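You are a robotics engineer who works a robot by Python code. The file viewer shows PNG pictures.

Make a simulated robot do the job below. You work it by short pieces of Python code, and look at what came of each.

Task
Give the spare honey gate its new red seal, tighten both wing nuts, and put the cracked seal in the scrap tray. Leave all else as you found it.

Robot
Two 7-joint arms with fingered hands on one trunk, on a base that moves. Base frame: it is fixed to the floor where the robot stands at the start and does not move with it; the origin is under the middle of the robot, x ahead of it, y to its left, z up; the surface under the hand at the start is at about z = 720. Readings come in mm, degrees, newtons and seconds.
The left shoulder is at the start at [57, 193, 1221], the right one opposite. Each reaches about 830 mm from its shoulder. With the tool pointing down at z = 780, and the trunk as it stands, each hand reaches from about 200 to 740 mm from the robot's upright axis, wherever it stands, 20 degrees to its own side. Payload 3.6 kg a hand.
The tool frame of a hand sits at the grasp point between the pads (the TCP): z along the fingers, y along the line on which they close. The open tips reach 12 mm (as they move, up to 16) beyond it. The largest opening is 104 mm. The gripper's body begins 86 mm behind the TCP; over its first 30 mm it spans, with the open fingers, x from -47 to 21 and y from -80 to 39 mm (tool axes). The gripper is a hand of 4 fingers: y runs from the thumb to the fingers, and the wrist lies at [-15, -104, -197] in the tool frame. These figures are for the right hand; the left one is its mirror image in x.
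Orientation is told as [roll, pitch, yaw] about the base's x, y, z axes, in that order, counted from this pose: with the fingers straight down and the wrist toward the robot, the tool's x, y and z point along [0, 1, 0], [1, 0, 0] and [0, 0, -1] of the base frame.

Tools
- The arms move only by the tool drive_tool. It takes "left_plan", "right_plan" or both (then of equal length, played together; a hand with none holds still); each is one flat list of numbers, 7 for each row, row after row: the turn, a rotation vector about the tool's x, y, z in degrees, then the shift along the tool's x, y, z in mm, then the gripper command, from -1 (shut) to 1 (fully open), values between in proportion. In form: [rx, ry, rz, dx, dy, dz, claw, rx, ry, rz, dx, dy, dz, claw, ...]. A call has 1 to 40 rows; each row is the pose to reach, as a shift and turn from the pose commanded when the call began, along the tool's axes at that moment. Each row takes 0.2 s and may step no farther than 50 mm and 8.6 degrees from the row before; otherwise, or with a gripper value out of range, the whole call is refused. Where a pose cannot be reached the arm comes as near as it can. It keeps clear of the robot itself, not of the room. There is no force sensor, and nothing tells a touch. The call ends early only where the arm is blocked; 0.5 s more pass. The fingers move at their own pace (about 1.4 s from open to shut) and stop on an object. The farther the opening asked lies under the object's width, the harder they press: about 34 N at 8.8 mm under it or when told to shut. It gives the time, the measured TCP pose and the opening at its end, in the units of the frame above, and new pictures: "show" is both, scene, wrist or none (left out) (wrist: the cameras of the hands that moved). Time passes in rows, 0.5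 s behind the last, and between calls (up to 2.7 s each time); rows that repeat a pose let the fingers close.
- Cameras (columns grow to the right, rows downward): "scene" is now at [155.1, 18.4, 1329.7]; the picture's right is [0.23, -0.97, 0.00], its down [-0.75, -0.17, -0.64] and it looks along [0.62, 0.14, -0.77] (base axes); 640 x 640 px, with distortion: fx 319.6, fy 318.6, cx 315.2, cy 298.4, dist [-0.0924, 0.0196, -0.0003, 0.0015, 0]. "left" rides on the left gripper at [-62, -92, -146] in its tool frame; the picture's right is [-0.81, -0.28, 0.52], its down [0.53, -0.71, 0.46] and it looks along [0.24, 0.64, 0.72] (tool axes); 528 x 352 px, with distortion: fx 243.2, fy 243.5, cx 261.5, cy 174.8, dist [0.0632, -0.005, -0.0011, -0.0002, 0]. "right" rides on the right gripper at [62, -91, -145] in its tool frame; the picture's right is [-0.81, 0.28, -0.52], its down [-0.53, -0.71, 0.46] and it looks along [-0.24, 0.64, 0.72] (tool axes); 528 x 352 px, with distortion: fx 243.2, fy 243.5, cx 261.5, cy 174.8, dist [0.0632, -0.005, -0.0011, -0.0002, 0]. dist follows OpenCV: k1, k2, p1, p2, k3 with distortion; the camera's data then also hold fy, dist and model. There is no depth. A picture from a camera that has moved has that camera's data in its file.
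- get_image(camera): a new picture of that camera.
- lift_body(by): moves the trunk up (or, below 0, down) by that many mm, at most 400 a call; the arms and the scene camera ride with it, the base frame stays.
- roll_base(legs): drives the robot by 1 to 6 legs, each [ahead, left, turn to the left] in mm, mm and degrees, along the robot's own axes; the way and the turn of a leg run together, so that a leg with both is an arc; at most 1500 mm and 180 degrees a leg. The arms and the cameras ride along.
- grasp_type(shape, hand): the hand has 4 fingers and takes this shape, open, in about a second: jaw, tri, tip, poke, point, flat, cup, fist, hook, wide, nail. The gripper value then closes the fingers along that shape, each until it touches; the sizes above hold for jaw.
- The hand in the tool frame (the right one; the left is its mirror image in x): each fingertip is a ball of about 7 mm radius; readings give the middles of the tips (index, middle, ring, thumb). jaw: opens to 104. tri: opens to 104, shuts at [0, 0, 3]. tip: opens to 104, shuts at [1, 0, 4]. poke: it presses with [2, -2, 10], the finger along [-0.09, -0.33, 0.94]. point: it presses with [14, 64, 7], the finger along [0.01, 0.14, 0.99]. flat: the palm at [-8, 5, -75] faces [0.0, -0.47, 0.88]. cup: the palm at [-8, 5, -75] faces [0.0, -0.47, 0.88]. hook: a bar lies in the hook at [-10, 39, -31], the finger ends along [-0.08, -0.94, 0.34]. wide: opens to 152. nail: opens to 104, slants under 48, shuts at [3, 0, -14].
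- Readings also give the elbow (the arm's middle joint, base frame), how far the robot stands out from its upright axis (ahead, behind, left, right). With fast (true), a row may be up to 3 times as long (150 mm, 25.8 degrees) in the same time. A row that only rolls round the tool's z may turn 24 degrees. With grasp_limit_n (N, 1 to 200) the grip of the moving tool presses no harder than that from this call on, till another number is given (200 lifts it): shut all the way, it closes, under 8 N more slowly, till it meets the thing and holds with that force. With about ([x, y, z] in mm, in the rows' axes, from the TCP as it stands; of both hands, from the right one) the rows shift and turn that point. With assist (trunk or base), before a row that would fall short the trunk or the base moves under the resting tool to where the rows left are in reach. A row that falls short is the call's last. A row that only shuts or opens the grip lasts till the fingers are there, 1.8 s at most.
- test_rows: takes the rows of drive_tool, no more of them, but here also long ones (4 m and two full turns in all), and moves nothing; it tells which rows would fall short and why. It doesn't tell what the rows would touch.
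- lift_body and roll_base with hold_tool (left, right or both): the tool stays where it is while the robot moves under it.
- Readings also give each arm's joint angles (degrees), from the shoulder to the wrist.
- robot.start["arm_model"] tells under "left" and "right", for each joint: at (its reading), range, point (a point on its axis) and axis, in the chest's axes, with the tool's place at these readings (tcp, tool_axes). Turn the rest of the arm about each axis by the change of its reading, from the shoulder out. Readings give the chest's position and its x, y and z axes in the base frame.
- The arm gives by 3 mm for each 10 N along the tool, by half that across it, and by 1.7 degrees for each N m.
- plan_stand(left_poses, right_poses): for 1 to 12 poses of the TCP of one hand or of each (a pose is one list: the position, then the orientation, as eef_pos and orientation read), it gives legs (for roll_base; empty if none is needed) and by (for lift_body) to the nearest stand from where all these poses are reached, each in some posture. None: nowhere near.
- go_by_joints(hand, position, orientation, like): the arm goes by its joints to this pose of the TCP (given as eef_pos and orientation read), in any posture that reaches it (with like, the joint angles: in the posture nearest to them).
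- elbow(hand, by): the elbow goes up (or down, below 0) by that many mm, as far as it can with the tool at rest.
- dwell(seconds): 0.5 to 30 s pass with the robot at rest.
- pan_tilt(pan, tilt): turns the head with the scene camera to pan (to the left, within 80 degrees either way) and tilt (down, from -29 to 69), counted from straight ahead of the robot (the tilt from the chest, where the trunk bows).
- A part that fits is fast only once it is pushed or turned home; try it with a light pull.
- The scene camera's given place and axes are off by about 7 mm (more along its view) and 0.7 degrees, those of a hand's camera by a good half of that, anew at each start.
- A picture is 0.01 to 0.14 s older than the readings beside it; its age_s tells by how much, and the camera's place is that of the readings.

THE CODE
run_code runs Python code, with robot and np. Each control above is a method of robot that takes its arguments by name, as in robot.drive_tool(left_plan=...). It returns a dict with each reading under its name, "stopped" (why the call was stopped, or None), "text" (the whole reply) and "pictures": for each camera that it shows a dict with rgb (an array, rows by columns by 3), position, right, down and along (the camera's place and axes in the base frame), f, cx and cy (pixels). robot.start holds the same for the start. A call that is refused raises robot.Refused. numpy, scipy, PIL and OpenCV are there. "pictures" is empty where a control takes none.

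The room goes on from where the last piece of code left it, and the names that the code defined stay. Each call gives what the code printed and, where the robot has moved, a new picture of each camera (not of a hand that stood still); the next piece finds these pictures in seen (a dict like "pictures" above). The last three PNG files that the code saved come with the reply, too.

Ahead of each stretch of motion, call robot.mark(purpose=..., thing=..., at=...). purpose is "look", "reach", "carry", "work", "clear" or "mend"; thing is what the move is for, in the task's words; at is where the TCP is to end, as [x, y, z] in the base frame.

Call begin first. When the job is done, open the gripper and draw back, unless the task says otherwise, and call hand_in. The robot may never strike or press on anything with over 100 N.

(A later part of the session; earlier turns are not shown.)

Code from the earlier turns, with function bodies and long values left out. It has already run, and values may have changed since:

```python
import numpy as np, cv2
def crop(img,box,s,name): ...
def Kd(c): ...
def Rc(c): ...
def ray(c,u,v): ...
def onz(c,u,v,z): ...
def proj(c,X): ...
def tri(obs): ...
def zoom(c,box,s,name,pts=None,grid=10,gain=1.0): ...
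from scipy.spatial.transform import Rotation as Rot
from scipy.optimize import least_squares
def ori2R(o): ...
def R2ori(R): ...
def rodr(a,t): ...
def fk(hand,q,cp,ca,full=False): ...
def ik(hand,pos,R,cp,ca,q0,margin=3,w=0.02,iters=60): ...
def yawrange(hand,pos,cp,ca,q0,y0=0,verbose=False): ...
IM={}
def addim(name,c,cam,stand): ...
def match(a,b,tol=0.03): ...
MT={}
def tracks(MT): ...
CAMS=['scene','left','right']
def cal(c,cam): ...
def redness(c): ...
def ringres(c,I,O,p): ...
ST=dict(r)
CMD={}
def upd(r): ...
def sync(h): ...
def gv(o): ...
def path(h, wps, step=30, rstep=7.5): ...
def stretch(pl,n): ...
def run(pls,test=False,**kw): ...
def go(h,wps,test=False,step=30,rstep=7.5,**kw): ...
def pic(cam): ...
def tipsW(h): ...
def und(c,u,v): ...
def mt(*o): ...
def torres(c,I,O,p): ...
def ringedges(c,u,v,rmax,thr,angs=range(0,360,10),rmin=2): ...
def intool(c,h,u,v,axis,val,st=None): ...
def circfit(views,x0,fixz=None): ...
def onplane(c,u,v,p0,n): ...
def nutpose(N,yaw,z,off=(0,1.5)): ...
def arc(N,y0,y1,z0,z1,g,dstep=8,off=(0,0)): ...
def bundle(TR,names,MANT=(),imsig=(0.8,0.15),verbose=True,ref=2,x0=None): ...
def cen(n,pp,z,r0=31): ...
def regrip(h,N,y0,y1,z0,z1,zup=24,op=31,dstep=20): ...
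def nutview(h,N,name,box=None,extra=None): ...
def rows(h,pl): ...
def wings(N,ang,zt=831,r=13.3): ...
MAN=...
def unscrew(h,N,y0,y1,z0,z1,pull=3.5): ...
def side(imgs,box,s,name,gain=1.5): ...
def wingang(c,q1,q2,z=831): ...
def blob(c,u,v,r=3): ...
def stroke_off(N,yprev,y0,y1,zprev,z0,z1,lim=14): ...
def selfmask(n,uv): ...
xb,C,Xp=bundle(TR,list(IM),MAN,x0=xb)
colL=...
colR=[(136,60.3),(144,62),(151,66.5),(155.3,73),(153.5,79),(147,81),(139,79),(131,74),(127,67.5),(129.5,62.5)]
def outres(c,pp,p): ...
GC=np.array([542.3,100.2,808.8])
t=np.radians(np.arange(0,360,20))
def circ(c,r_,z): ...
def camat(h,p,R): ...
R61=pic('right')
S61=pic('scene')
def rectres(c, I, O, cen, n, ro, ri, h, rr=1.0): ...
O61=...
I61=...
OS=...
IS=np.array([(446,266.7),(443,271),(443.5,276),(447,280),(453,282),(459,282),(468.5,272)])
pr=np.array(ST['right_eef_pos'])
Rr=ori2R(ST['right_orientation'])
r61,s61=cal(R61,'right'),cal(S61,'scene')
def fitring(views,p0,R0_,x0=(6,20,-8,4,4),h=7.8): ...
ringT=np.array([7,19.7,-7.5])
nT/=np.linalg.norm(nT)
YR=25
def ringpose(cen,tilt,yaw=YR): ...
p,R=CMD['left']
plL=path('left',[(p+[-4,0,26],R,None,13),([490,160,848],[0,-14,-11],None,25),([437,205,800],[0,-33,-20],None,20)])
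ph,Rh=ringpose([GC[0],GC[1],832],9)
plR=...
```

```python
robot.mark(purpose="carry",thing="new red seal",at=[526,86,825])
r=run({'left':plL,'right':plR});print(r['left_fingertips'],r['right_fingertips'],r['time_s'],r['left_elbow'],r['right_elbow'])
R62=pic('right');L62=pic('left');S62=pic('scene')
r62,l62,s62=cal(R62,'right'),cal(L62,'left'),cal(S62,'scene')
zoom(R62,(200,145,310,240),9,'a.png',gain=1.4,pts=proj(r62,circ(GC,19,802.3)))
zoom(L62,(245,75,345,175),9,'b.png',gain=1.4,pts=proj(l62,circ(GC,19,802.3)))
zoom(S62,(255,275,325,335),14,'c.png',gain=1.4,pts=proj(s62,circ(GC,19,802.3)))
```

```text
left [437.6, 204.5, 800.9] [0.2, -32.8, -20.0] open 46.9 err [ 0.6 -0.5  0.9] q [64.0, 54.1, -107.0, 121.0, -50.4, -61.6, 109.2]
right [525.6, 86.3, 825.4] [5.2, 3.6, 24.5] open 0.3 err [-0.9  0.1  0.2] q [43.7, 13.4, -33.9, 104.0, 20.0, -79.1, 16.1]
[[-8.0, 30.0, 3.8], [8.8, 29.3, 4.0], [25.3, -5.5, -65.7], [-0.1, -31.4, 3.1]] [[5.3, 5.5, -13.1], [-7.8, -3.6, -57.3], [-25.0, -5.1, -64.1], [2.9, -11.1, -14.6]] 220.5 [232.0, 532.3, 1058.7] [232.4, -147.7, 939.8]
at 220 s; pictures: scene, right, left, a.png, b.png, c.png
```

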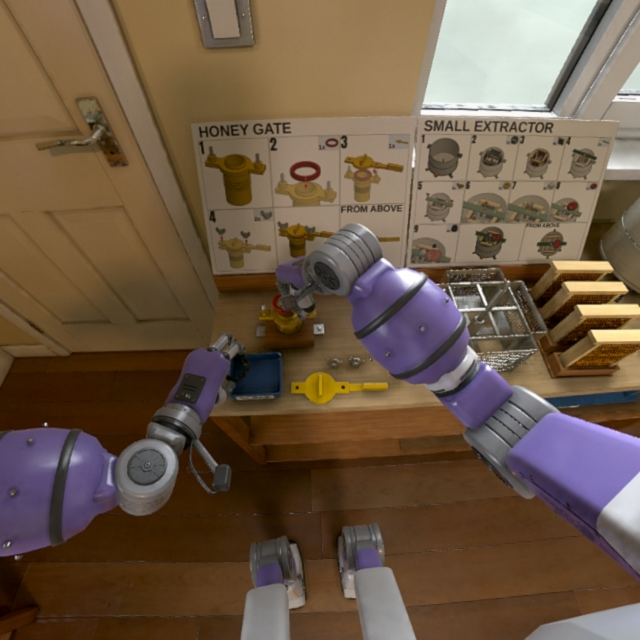

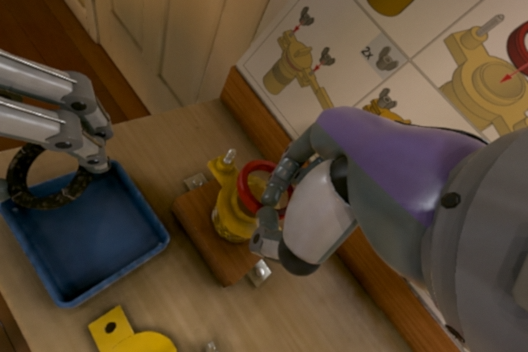

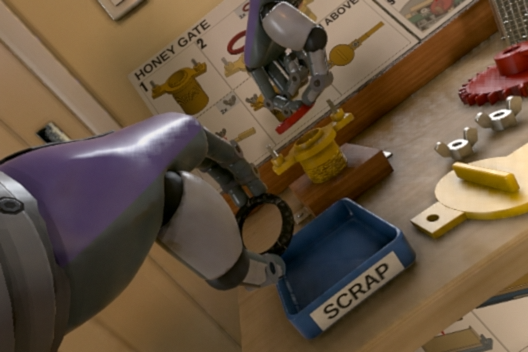

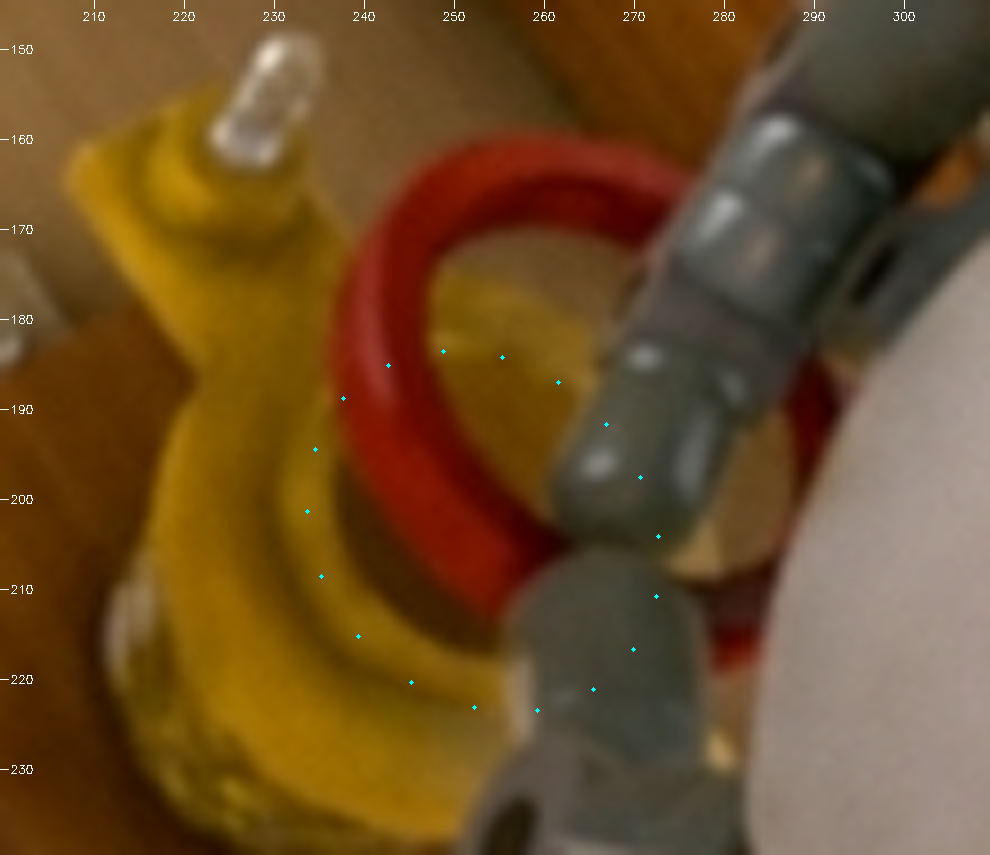

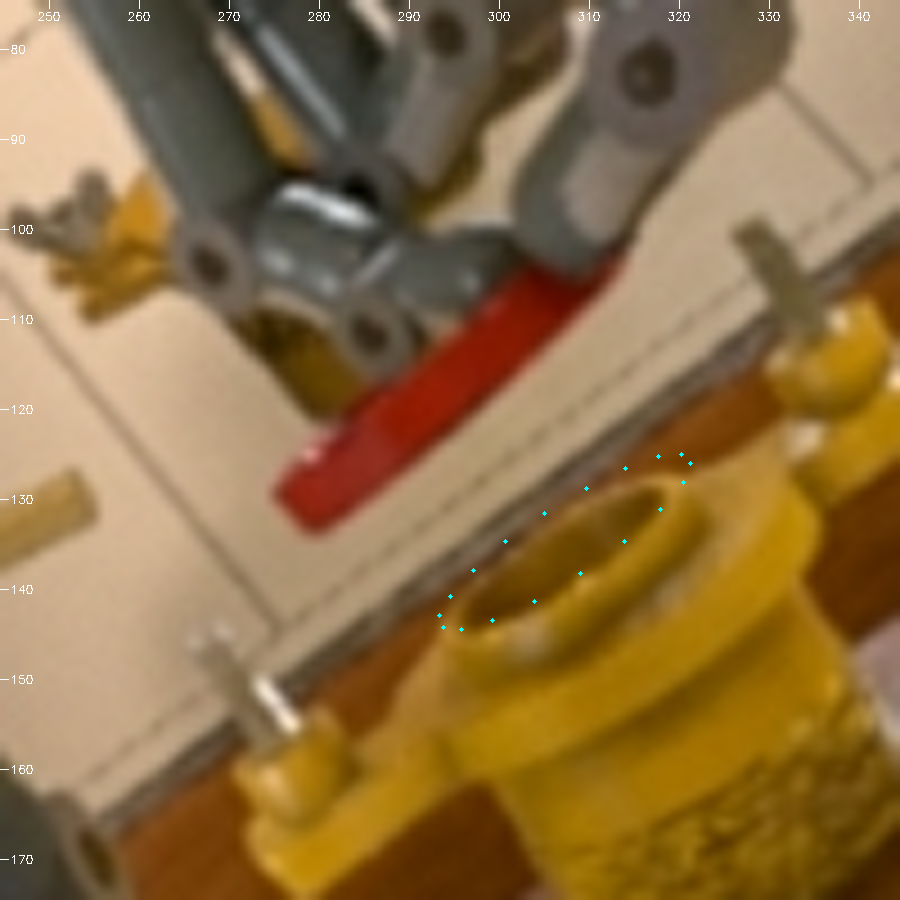

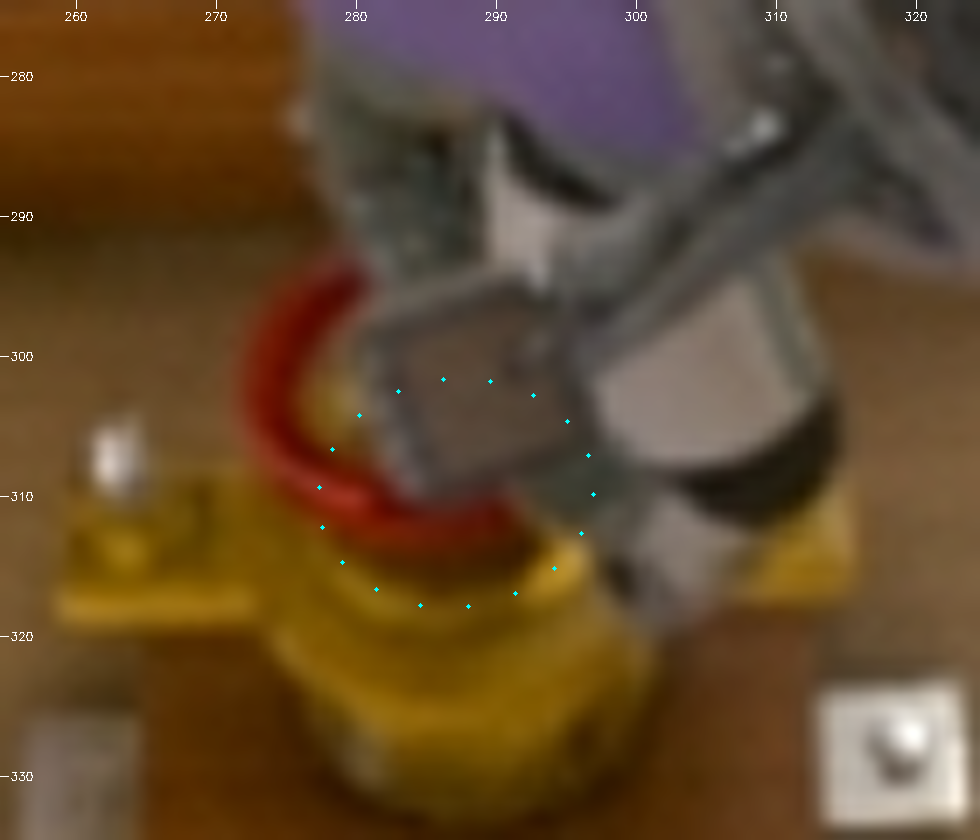

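```python
addim('L62',L62,'left',2);addim('R62',R62,'right',2)
for b in('L62','R62'):
  for a in('S21','S55','R57','L22','L23','L25','L26','L0','R0','L57','L52','L62'):
    if a==b or (b,a) in MT or (a,b) in MT:continue
    m=match(a,b);m=[x for x in m if x[2][0]>600 or x[2][2]<760]
    if len(m)>=6: MT[a,b]=m;print(a,b,len(m),end='; ')
MAN+=[mt(('R62',231.7,151.7),('L62',268,145.3),('S55',262.7,305.7),('R57',128.5,35.5)),
      mt(('L62',327.7,99.7),('L57',321.3,204),('R57',158.5,84.5),('S55',309.3,302.5))]
TR=tracks(MT)
xb,C,Xp=bundle(TR,list(IM),MAN,x0=xb);print(Xp[-8:].round(1))
MOUNT={c:xb[6*i:6*i+6] for i,c in enumerate(CAMS)}
r62,l62=C['R62'],C['L62']
OL=np.array([(275,129.7),(279.5,133.9),(290,126.3),(300,118),(310,108.7),(314,103.7),(279,125),(285,119.5),(297,109.3)])
O62=O61+[0.3,0.3];I62=I61+[-0.3,0.4]
pr=np.array(ST['right_eef_pos']);Rr=ori2R(ST['right_orientation'])
def ringpts(cen,n,r_,dz):
    a=np.cross(n,[0,1,0]);a/=np.linalg.norm(a);b=np.cross(n,a);return cen+n*dz+r_*(np.outer(np.cos(t),a)+np.outer(np.sin(t),b))
def hullres(c,O,cen,n,ro=27,h=7.8):
    tt=np.radians(np.arange(0,360,5));n=n/np.linalg.norm(n);a=np.cross(n,[0,1,0]);a/=np.linalg.norm(a);b=np.cross(n,a);D_=np.outer(np.cos(tt),a)+np.outer(np.sin(tt),b)
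    Q=np.vstack([cen+n*dz+r_*D_ for dz,r_ in((h/2,ro-1.2),(h/2-1.2,ro),(-h/2+1.2,ro),(-h/2,ro-1.2))])
    from scipy.spatial import ConvexHull
    E=ConvexHull(proj(c,Q)).equations
    return list((O@E[:,:2].T+E[:,2]).max(1))
def fitW(vi,vo,x0):
    def f(p):
        cen=p[:3];n=np.array([np.tan(np.radians(p[3])),np.tan(np.radians(p[4])),1.])
        return sum([rectres(c,I,[],cen,n,27,20.2,p[5],1.2) for c,I in vi],[])+sum([hullres(c,O,cen,n,27,p[5]) for c,O in vo],[])+[(p[5]-7.8)/1.]
    s=least_squares(f,list(x0)+[7.8],loss='soft_l1');return s.x,np.std(s.fun)
x,e=fitW([(r62,I62)],[(r62,O62),(l62,OL)],[542,100,832,8,4]);print(x.round(1),round(e,2))
nW=np.array([np.tan(np.radians(x[3])),np.tan(np.radians(x[4])),1.]);nW/=np.linalg.norm(nW);cenW=x[:3]
zoom(R62,(200,145,310,240),9,'a.png',gain=1.4,pts=np.r_[proj(r62,circ(GC,19,802.3)),proj(r62,ringpts(cenW,nW,26.5,3.5))])
zoom(L62,(245,75,345,175),9,'b.png',gain=1.4,pts=np.r_[proj(l62,circ(GC,19,802.3)),proj(l62,circ(GC,30,797.5)),proj(l62,ringpts(cenW,nW,26.5,-3.5))])
```

```text
S21 L62 144; S55 L62 148; R57 L62 30; L22 L62 32; L23 L62 19; L0 L62 12; R0 L62 55; L57 L62 17; S21 R62 49; S55 R62 46; R57 R62 27; L22 R62 79; L23 R62 49; L25 R62 31; L0 R62 56; R0 R62 40; L57 R62 107; L62 R62 26; median px 0.2 manual [[0.6, 0.7, 0.5, 0.4], [0.2, 0.3, 0.5], [0.3, 0.3, 0.3], [0.2, 0.2], [0.1, 0.2, 0.4, 0.5], [0.2, 0.3, 0.2, 0.6]]
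scene [ 1.21  6.9   3.75  0.61 -0.22  0.3 ]
left [ 2.43 -2.5  -0.4  -0.25  0.18 -0.08]
right [-0.45  4.   -8.61 -0.11  0.09  0.27]
S21 [ 0.04  0.37  0.29  0.03 -0.06 -0.03]
R21 [-0.27 -0.38  0.64  0.03  0.07  0.06]
L21 [-0.33 -0.68 -0.06  0.09 -0.07 -0.06]
L22 [ 0.15  0.91  0.54 -0.06 -0.02  0.02]
L25 [ 0.27 -0.24 -0.8   0.07  0.13  0.05]
L23 [-0.46  0.78 -0.18 -0.09 -0.01  0.09]
L26 [ 0.55 -0.43  0.06  0.04  0.02 -0.09]
L57 [-0.59 -1.11 -0.43  0.04  0.06  0.06]
R57 [-0.01  0.41  0.55 -0.04 -0.01  0.02]
S55 [ 0.06  0.1  -0.07  0.   -0.01  0.01]
L52 [-0.42  0.6   0.02 -0.04 -0.12 -0.13]
L62 [ 0.47 -0.34 -0.16  0.03 -0.    0.01]
R62 [-0.05  0.87 -0.73  0.01  0.01  0.02]
[[547.1 144.5 821.4]
 [537.9  57.  822.1]
 [542.5 100.3 809.5]
 [537.7 173.8 722. ]
 [561.4 171.1 722.6]
 [507.8 154.3 748.9]
 [545.7 144.3 820.8]
 [538.5  57.1 820.3]]
[543.9  99.8 828.3   7.5   2.9   8. ] 0.39
at 220 s; pictures: a.png, b.png
```

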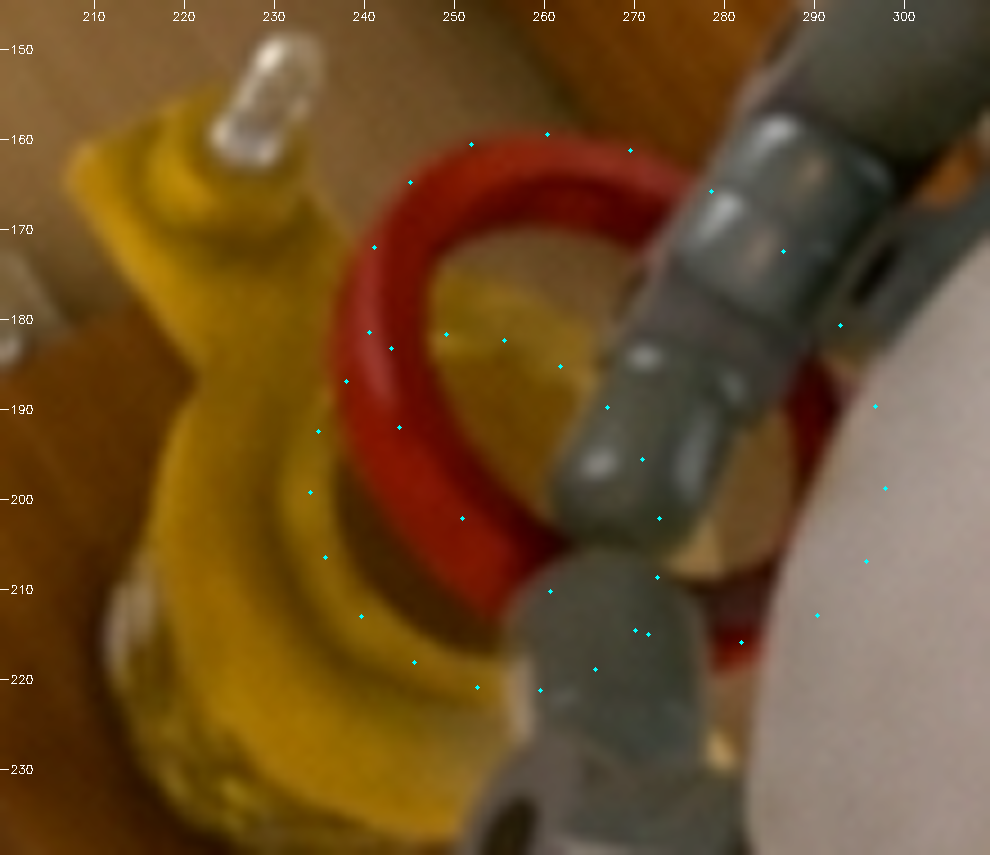

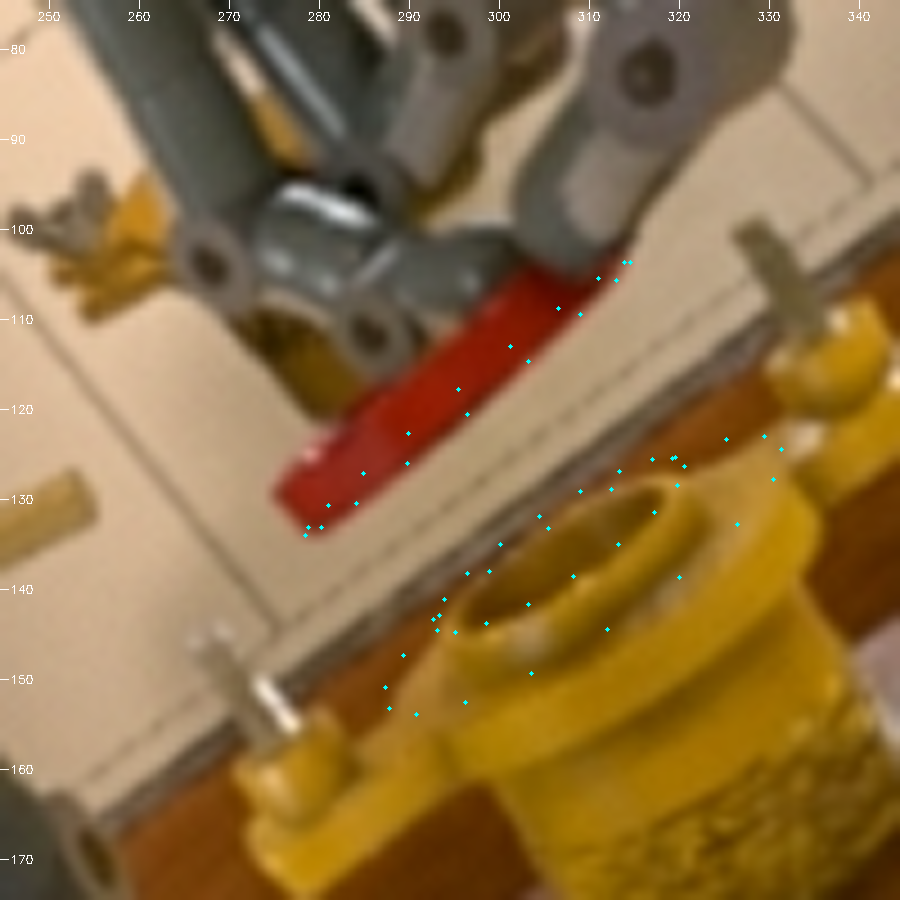

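```python
l57,r57=C['L57'],C['R57']
boreL62=[(296,143.3),(300,138),(307,133),(314,129.3),(318.3,128.7),(317,132),(311,137),(303,141.7)]
boreR62=[(236.7,198),(238,206),(242,212),(248,216),(255,217.7)]
boreL57=[(303.3,234),(301,243),(295,250.5),(287,253.5),(301.5,225)]
def pxres(c,pp,cen,r_,z):
    tt=np.radians(np.arange(0,360,1.));Q=proj(c,np.c_[cen[0]+r_*np.cos(tt),cen[1]+r_*np.sin(tt),z+0*tt])
    return [np.linalg.norm(Q-q,axis=1).min() for q in np.array(pp)]
def f(p): return pxres(l62,boreL62,p,p[2],p[4])+pxres(r62,boreR62,p,p[2],p[4])+pxres(l57,boreL57,p,p[2],p[4])+pxres(l57,colL,p,p[3],p[4])+pxres(r57,colR,p,p[3],p[4])
s=least_squares(f,[543,100,16.5,19,800],diff_step=None,x_scale=1,loss='soft_l1');print(s.x.round(1),np.round(s.fun,1))
CO=s.x
flL62=[(288,155),(295,155.5),(305,151),(318,141.5),(328,132),(332,126)]
s=least_squares(lambda p:pxres(l62,flL62,CO,p[0],p[1])+pxres(l57,[(300,207),(307,210),(312,213.5),(321,236),(319.5,246),(314,256),(305,264.5),(296,268.5),(286,268.5)],CO,p[0],p[1]),[30,795]);print('flange',s.x.round(1),np.round(s.fun,1))
zoom(R62,(200,145,310,240),9,'a.png',gain=1.4,pts=np.r_[proj(r62,circ(CO,CO[2],CO[4])),proj(r62,circ(CO,CO[3],s.x[1]))])
zoom(L62,(245,75,345,175),9,'b.png',gain=1.4,pts=np.r_[proj(l62,circ(CO,CO[3],CO[4])),proj(l62,circ(CO,*s.x))])
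```

```text
[542.6 100.6  15.9  19.  800.5] [0.7 0.3 0.4 0.3 0.1 0.1 0.5 0.8 0.1 0.2 0.2 0.2 0.3 0.3 0.2 0.5 0.9 0.4
 0.1 0.1 0.2 0.2 0.2 0.3 0.4 0.2 0.2 0.1 0.1 0.2 0.4 0.6 0.4 0.2 0.  0.3
 0.1 0.1 0.1 0.4]
flange [ 29.9 795.7] [0.6 0.9 0.6 0.5 0.8 0.3 0.4 0.3 0.5 0.6 0.6 0.1 0.5 0.7 1.4]
at 220 s; pictures: a.png, b.png
```

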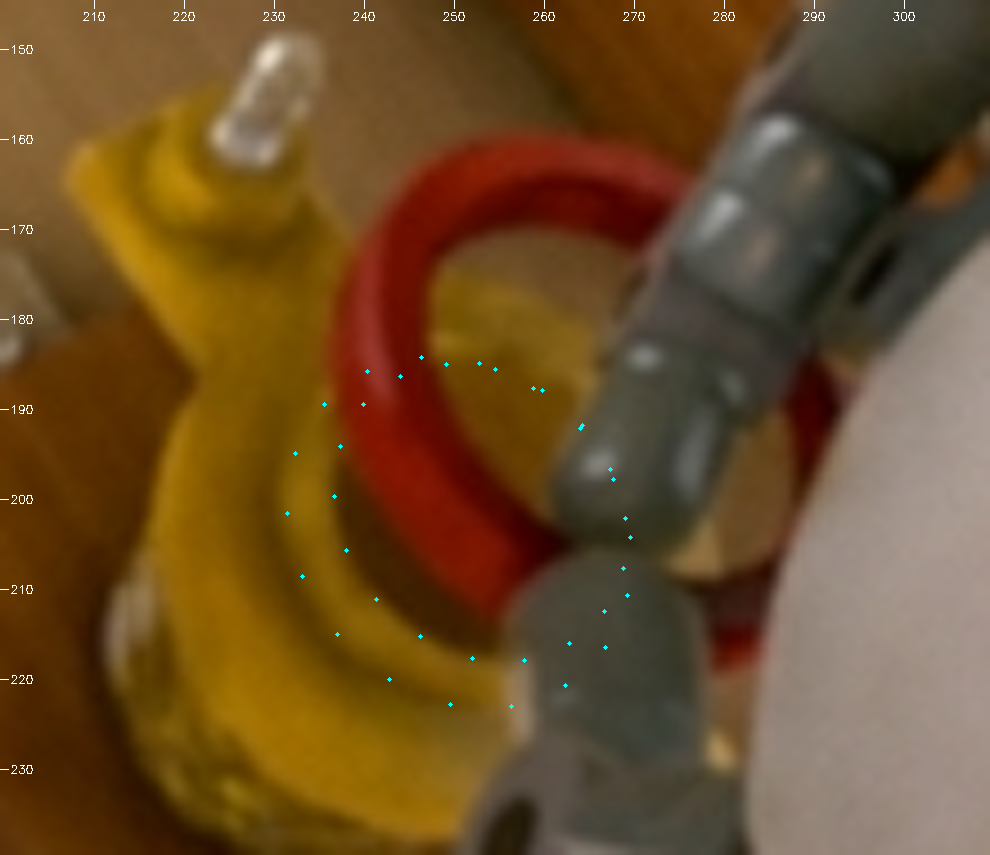

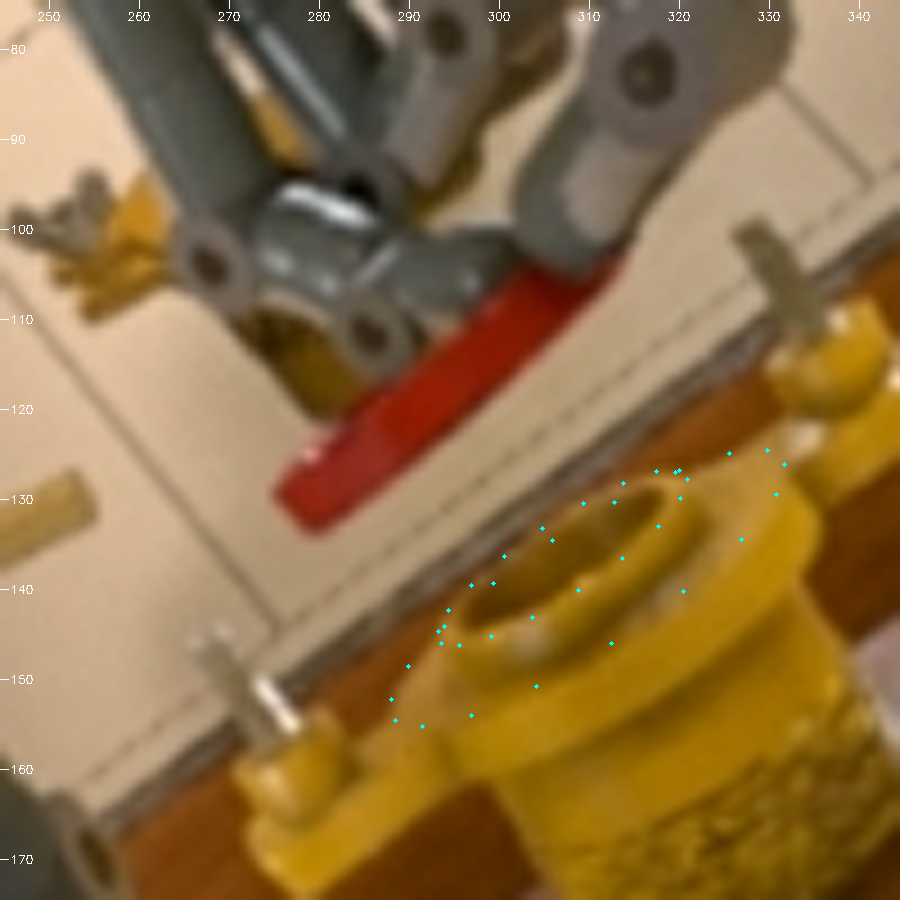

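```python
robot.mark(purpose="carry",thing="new red seal",at=[526,87,798])
p,R=CMD['right'];d=np.array([-0.1,1.3,-23.6])
r=go('right',[(p+[d[0],d[1],-14],R,None,7),(p+d,R,None,3.3)])
R63=pic('right');L63=pic('left')
zoom(R63,(215,145,310,240),10,'a.png',gain=1.5)
zoom(L63,(260,90,345,175),11,'b.png',gain=1.4,pts=np.r_[proj(l62,ringpts(cenW+d,nW,26.5,-3.5))])
```

```text
right [525.9, 86.1, 801.4] [5.2, 3.6, 24.5] open 0.3 err [-0.5 -1.4 -0.2] q [42.3, 13.2, -34.4, 100.9, 19.1, -74.9, 15.3]
at 222 s; pictures: scene, right, a.png, b.png
```

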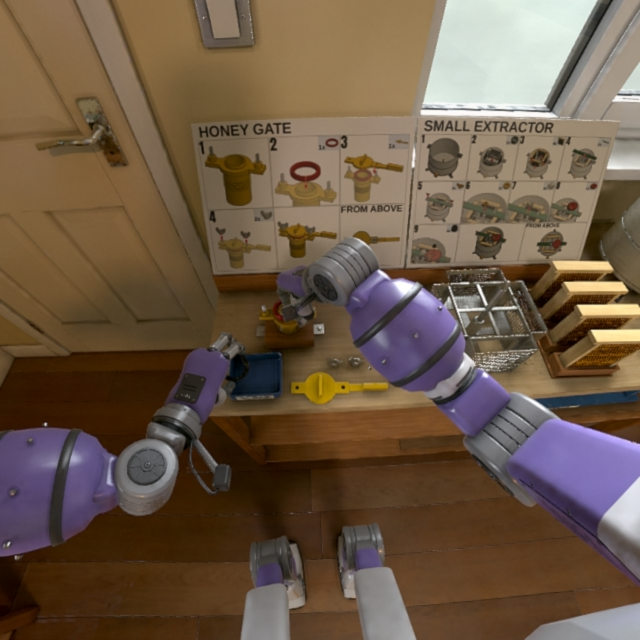

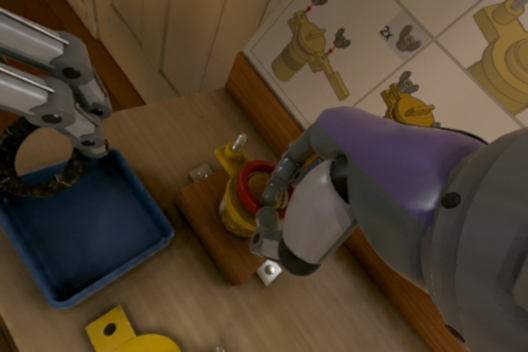

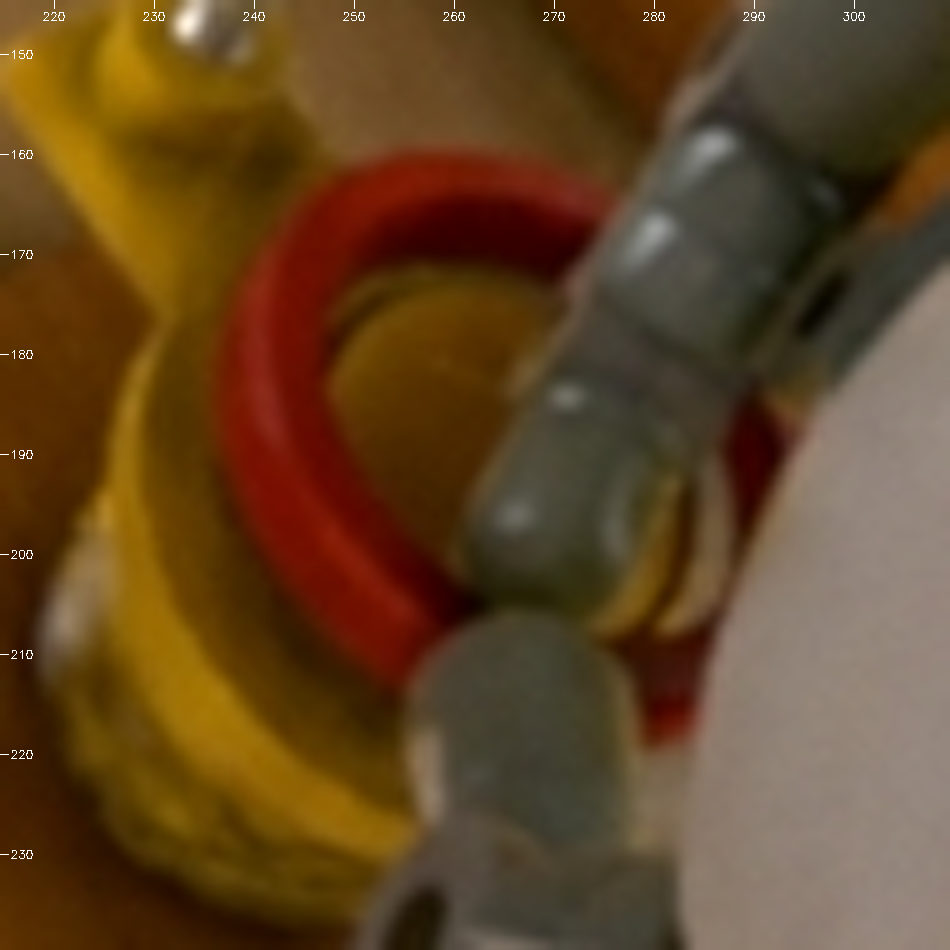

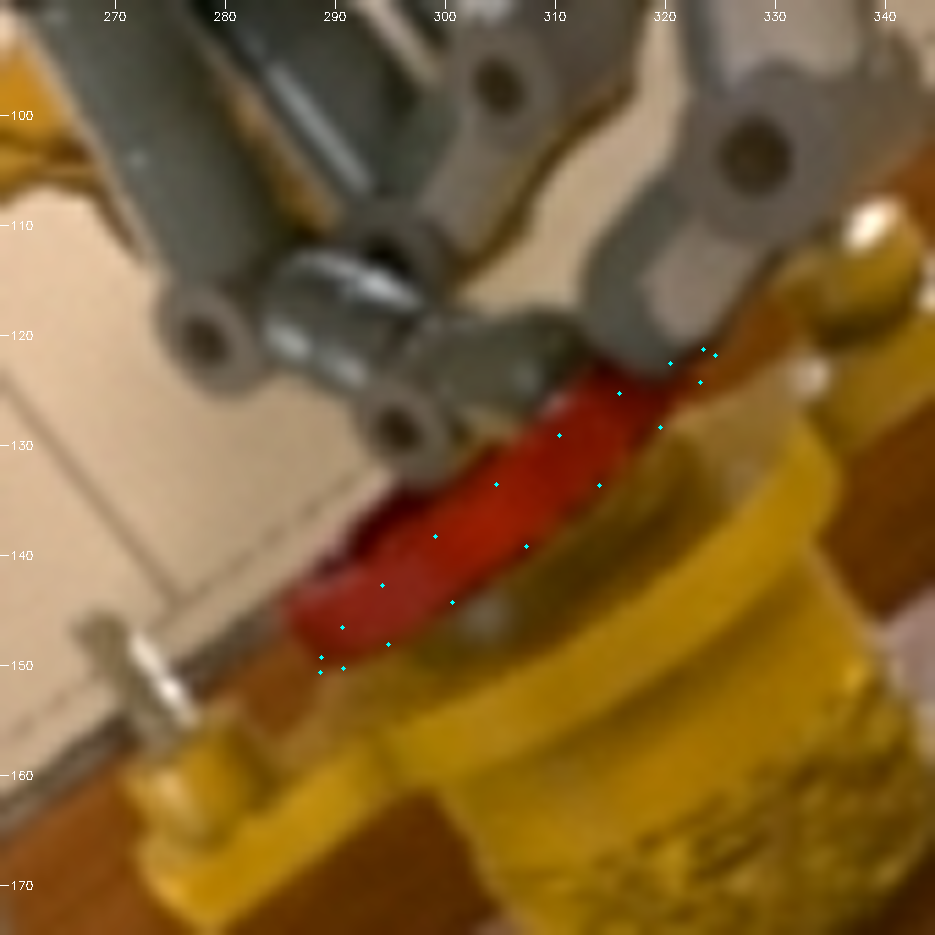

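```python
r63=dict(r62);r63['position']=r62['position']+d
col63=[(248,182),(251,176.5),(257,173.3),(263,172.7),(269,174.5),(282.7,196),(281.3,202),(278,207)]
s=least_squares(lambda p:pxres(r63,col63,p,19,800.5),[542.6,100.6]);print('collar as seen',s.x.round(1),np.round(s.fun,1),'ring',(cenW+d).round(1))
fl63=[(229,178),(226,188),(226.3,198),(229.5,208),(236,218),(245,225.5),(255,229.5)]
s2=least_squares(lambda p:pxres(r63,fl63,p,30,795.3),[542.6,100.6]);print('flange as seen',s2.x.round(1),np.round(s2.fun,1))
zoom(R63,(215,145,310,240),10,'a.png',gain=1.7,pts=np.r_[proj(r63,circ(CO,19,800.5)),proj(r63,ringpts(cenW+d,nW,20.2,-3.5))])
```

```text
collar as seen [539.4 100.6] [4.1 1.9 0.4 0.7 1.1 0.7 2.  3.2] ring [543.8 101.1 804.7]
flange as seen [539.2 100.9] [0.2 0.2 0.2 0.2 0.3 0.3 0.5]
at 222 s; pictures: a.png
```

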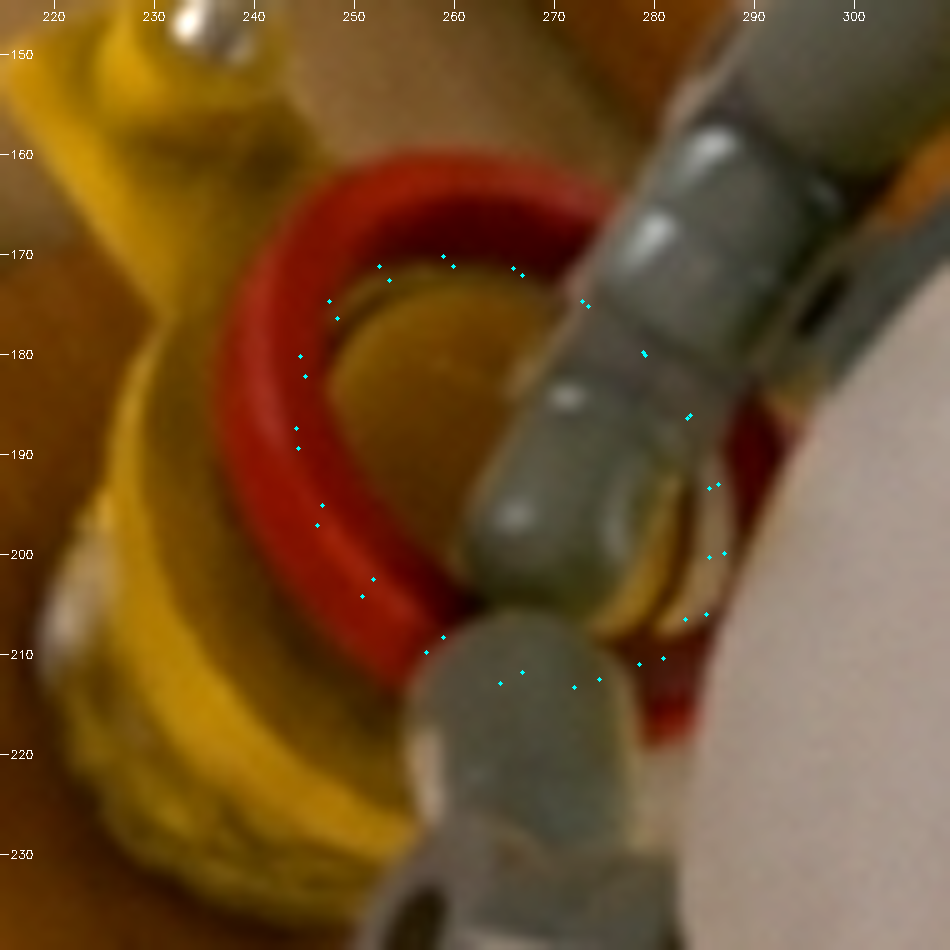

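```python
s=least_squares(lambda p:pxres(r63,col63,p,15.9,800.5),[542.6,100.6]);print('bore as seen',s.x.round(1),np.round(s.fun,1))
s3=least_squares(lambda p:pxres(r63,col63,p,p[2],800.5),[542.6,100.6,16]);print('free r',s3.x.round(1),np.round(s3.fun,1))
st63=onz(r63,235.5,147.5,804);print('stud foot L',st63)
zoom(R63,(215,125,310,240),8,'a.png',gain=2.0,pts=np.r_[proj(r63,circ(s.x,15.9,800.5)),proj(r63,[[546.5,144.4,821]]),proj(r63,circ(s.x,30,795.5))])
```

```text
bore as seen [543.7 101.4] [0.8 0.9 0.4 0.4 0.1 0.1 0.6 1.5]
free r [542.9 101.2  16.6] [0.4 0.1 0.1 0.3 0.2 0.2 0.2 0.3]
stud foot L [546.44127151 144.8755243  804.        ]
at 222 s; pictures: a.png
```

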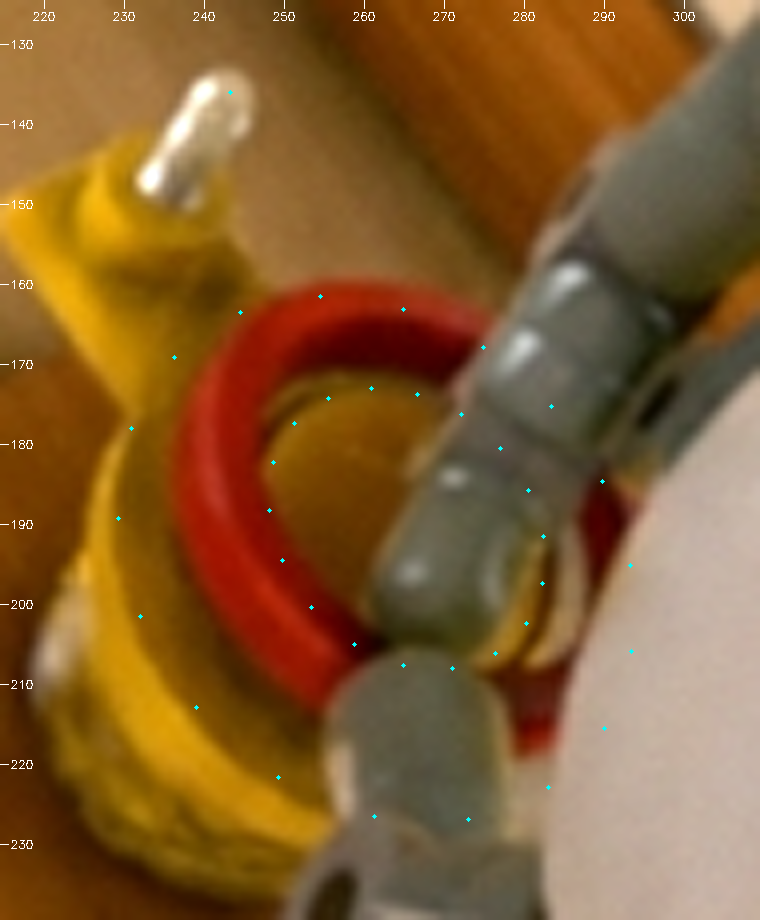

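```python
p,R=CMD['right'];c0=cenW+d;c1=np.array([543.0,100.9,801.2])
fd=np.array([nW[0],nW[1],0]);fd/=np.linalg.norm(fd);axl=np.cross(fd,[0,0,1.])
pl=[]
for k in(1,2,3):
    Q=rodr(axl,np.radians(5*k/3));pl.append((c0+(c1-c0)*k/3+Q@(p-c0),Q@R,-1.0))
print(Q@nW,pl[-1][0]-p)
r=run({'right':pl});print(r['right_fingertips'])
R64=pic('right');L64=pic('left')
zoom(R64,(215,145,310,240),10,'a.png',gain=1.7)
zoom(L64,(260,90,345,175),11,'b.png',gain=1.4)
```

```text
[0.05005642 0.01926744 0.99856052] [-0.42772075 -0.10879101 -5.35236385]
right [525.7, 86.8, 796.1] [5.2, -1.5, 24.4] open 0.3 err [-0.3 -0.6 -0.1] q [38.7, 14.6, -34.2, 102.9, 16.9, -68.3, 15.2]
[[5.3, 5.5, -13.1], [-7.8, -3.6, -57.3], [-25.0, -5.1, -64.1], [2.9, -11.1, -14.6]]
at 223 s; pictures: scene, right, a.png, b.png
```

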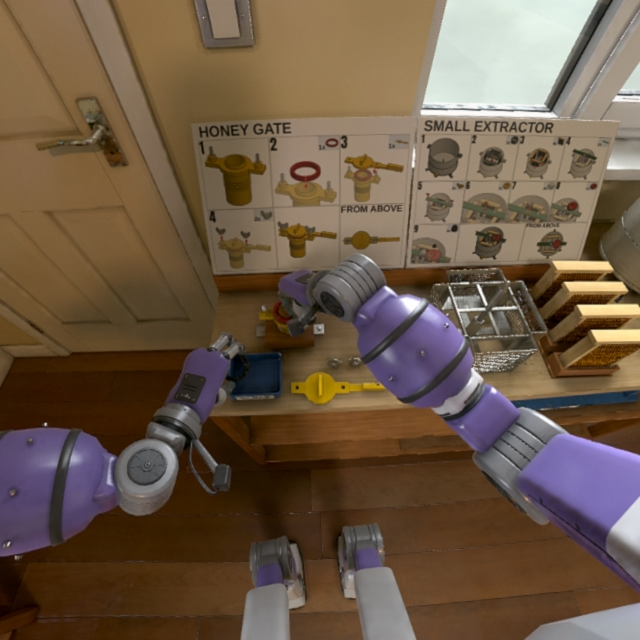

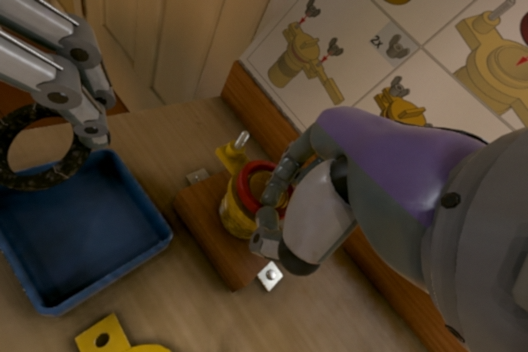

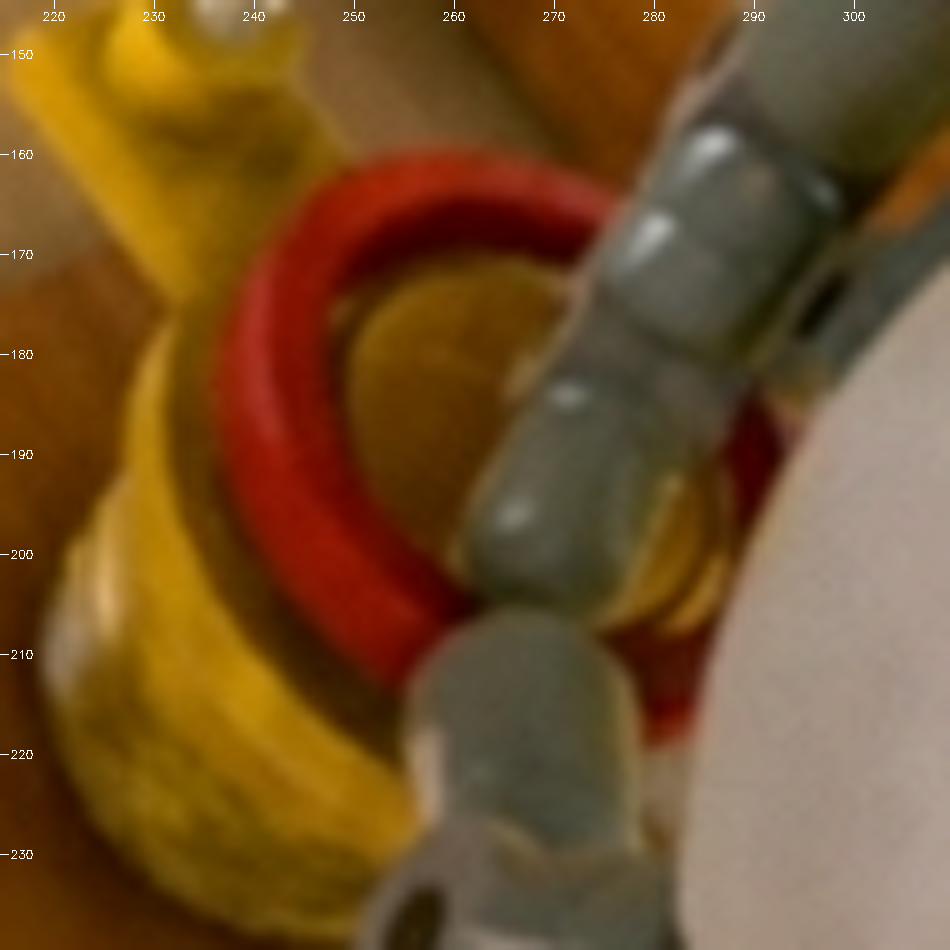

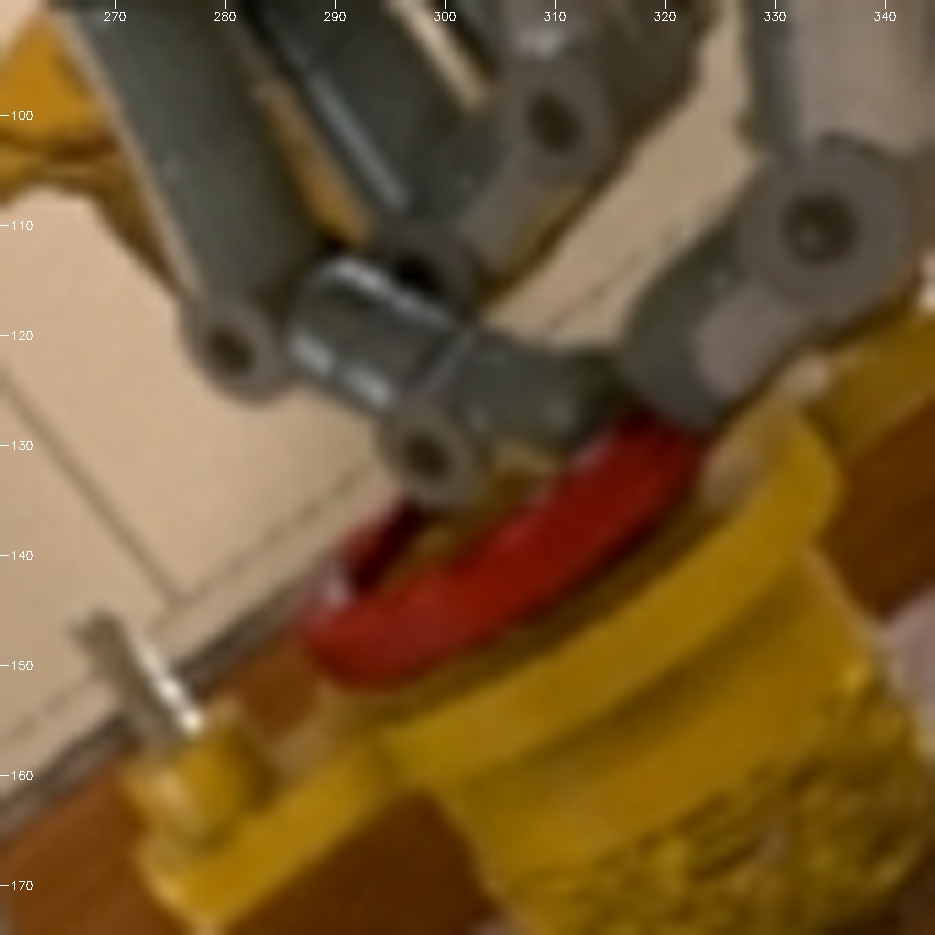

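```python
p,R=CMD['right']
robot.mark(purpose="clear",thing="new red seal",at=[520,80,840])
pl=[(p,R,gv(13))]+[(p+[0,0,z_],R,gv(13)) for z_ in(3,9,20,34)]+[(p+[-6,-6,52],R,gv(30))]
r=run({'right':pl});print(r['right_fingertips'])
R65=pic('right');L65=pic('left');S65=pic('scene')
zoom(R65,(195,150,300,250),9,'a.png',gain=1.6)
zoom(L65,(260,90,345,175),11,'b.png',gain=1.4,pts=np.r_[proj(l62,circ(CO,26.7,803.5)),proj(l62,circ(CO,26.7,795.5))])
zoom(S65,(255,285,325,340),14,'c.png',gain=1.4)
```

```text
right [518.7, 82.0, 847.0] [5.2, -1.5, 24.4] open 30.0 err [-1.3  0.6 -1.2] q [40.6, 15.6, -32.5, 111.5, 18.9, -77.9, 16.8]
[[1.9, 22.4, -14.1], [-8.8, -3.8, -48.2], [-25.1, -7.3, -55.8], [2.1, -23.1, -15.4]]
at 225 s; pictures: scene, right, a.png, b.png, c.png
```

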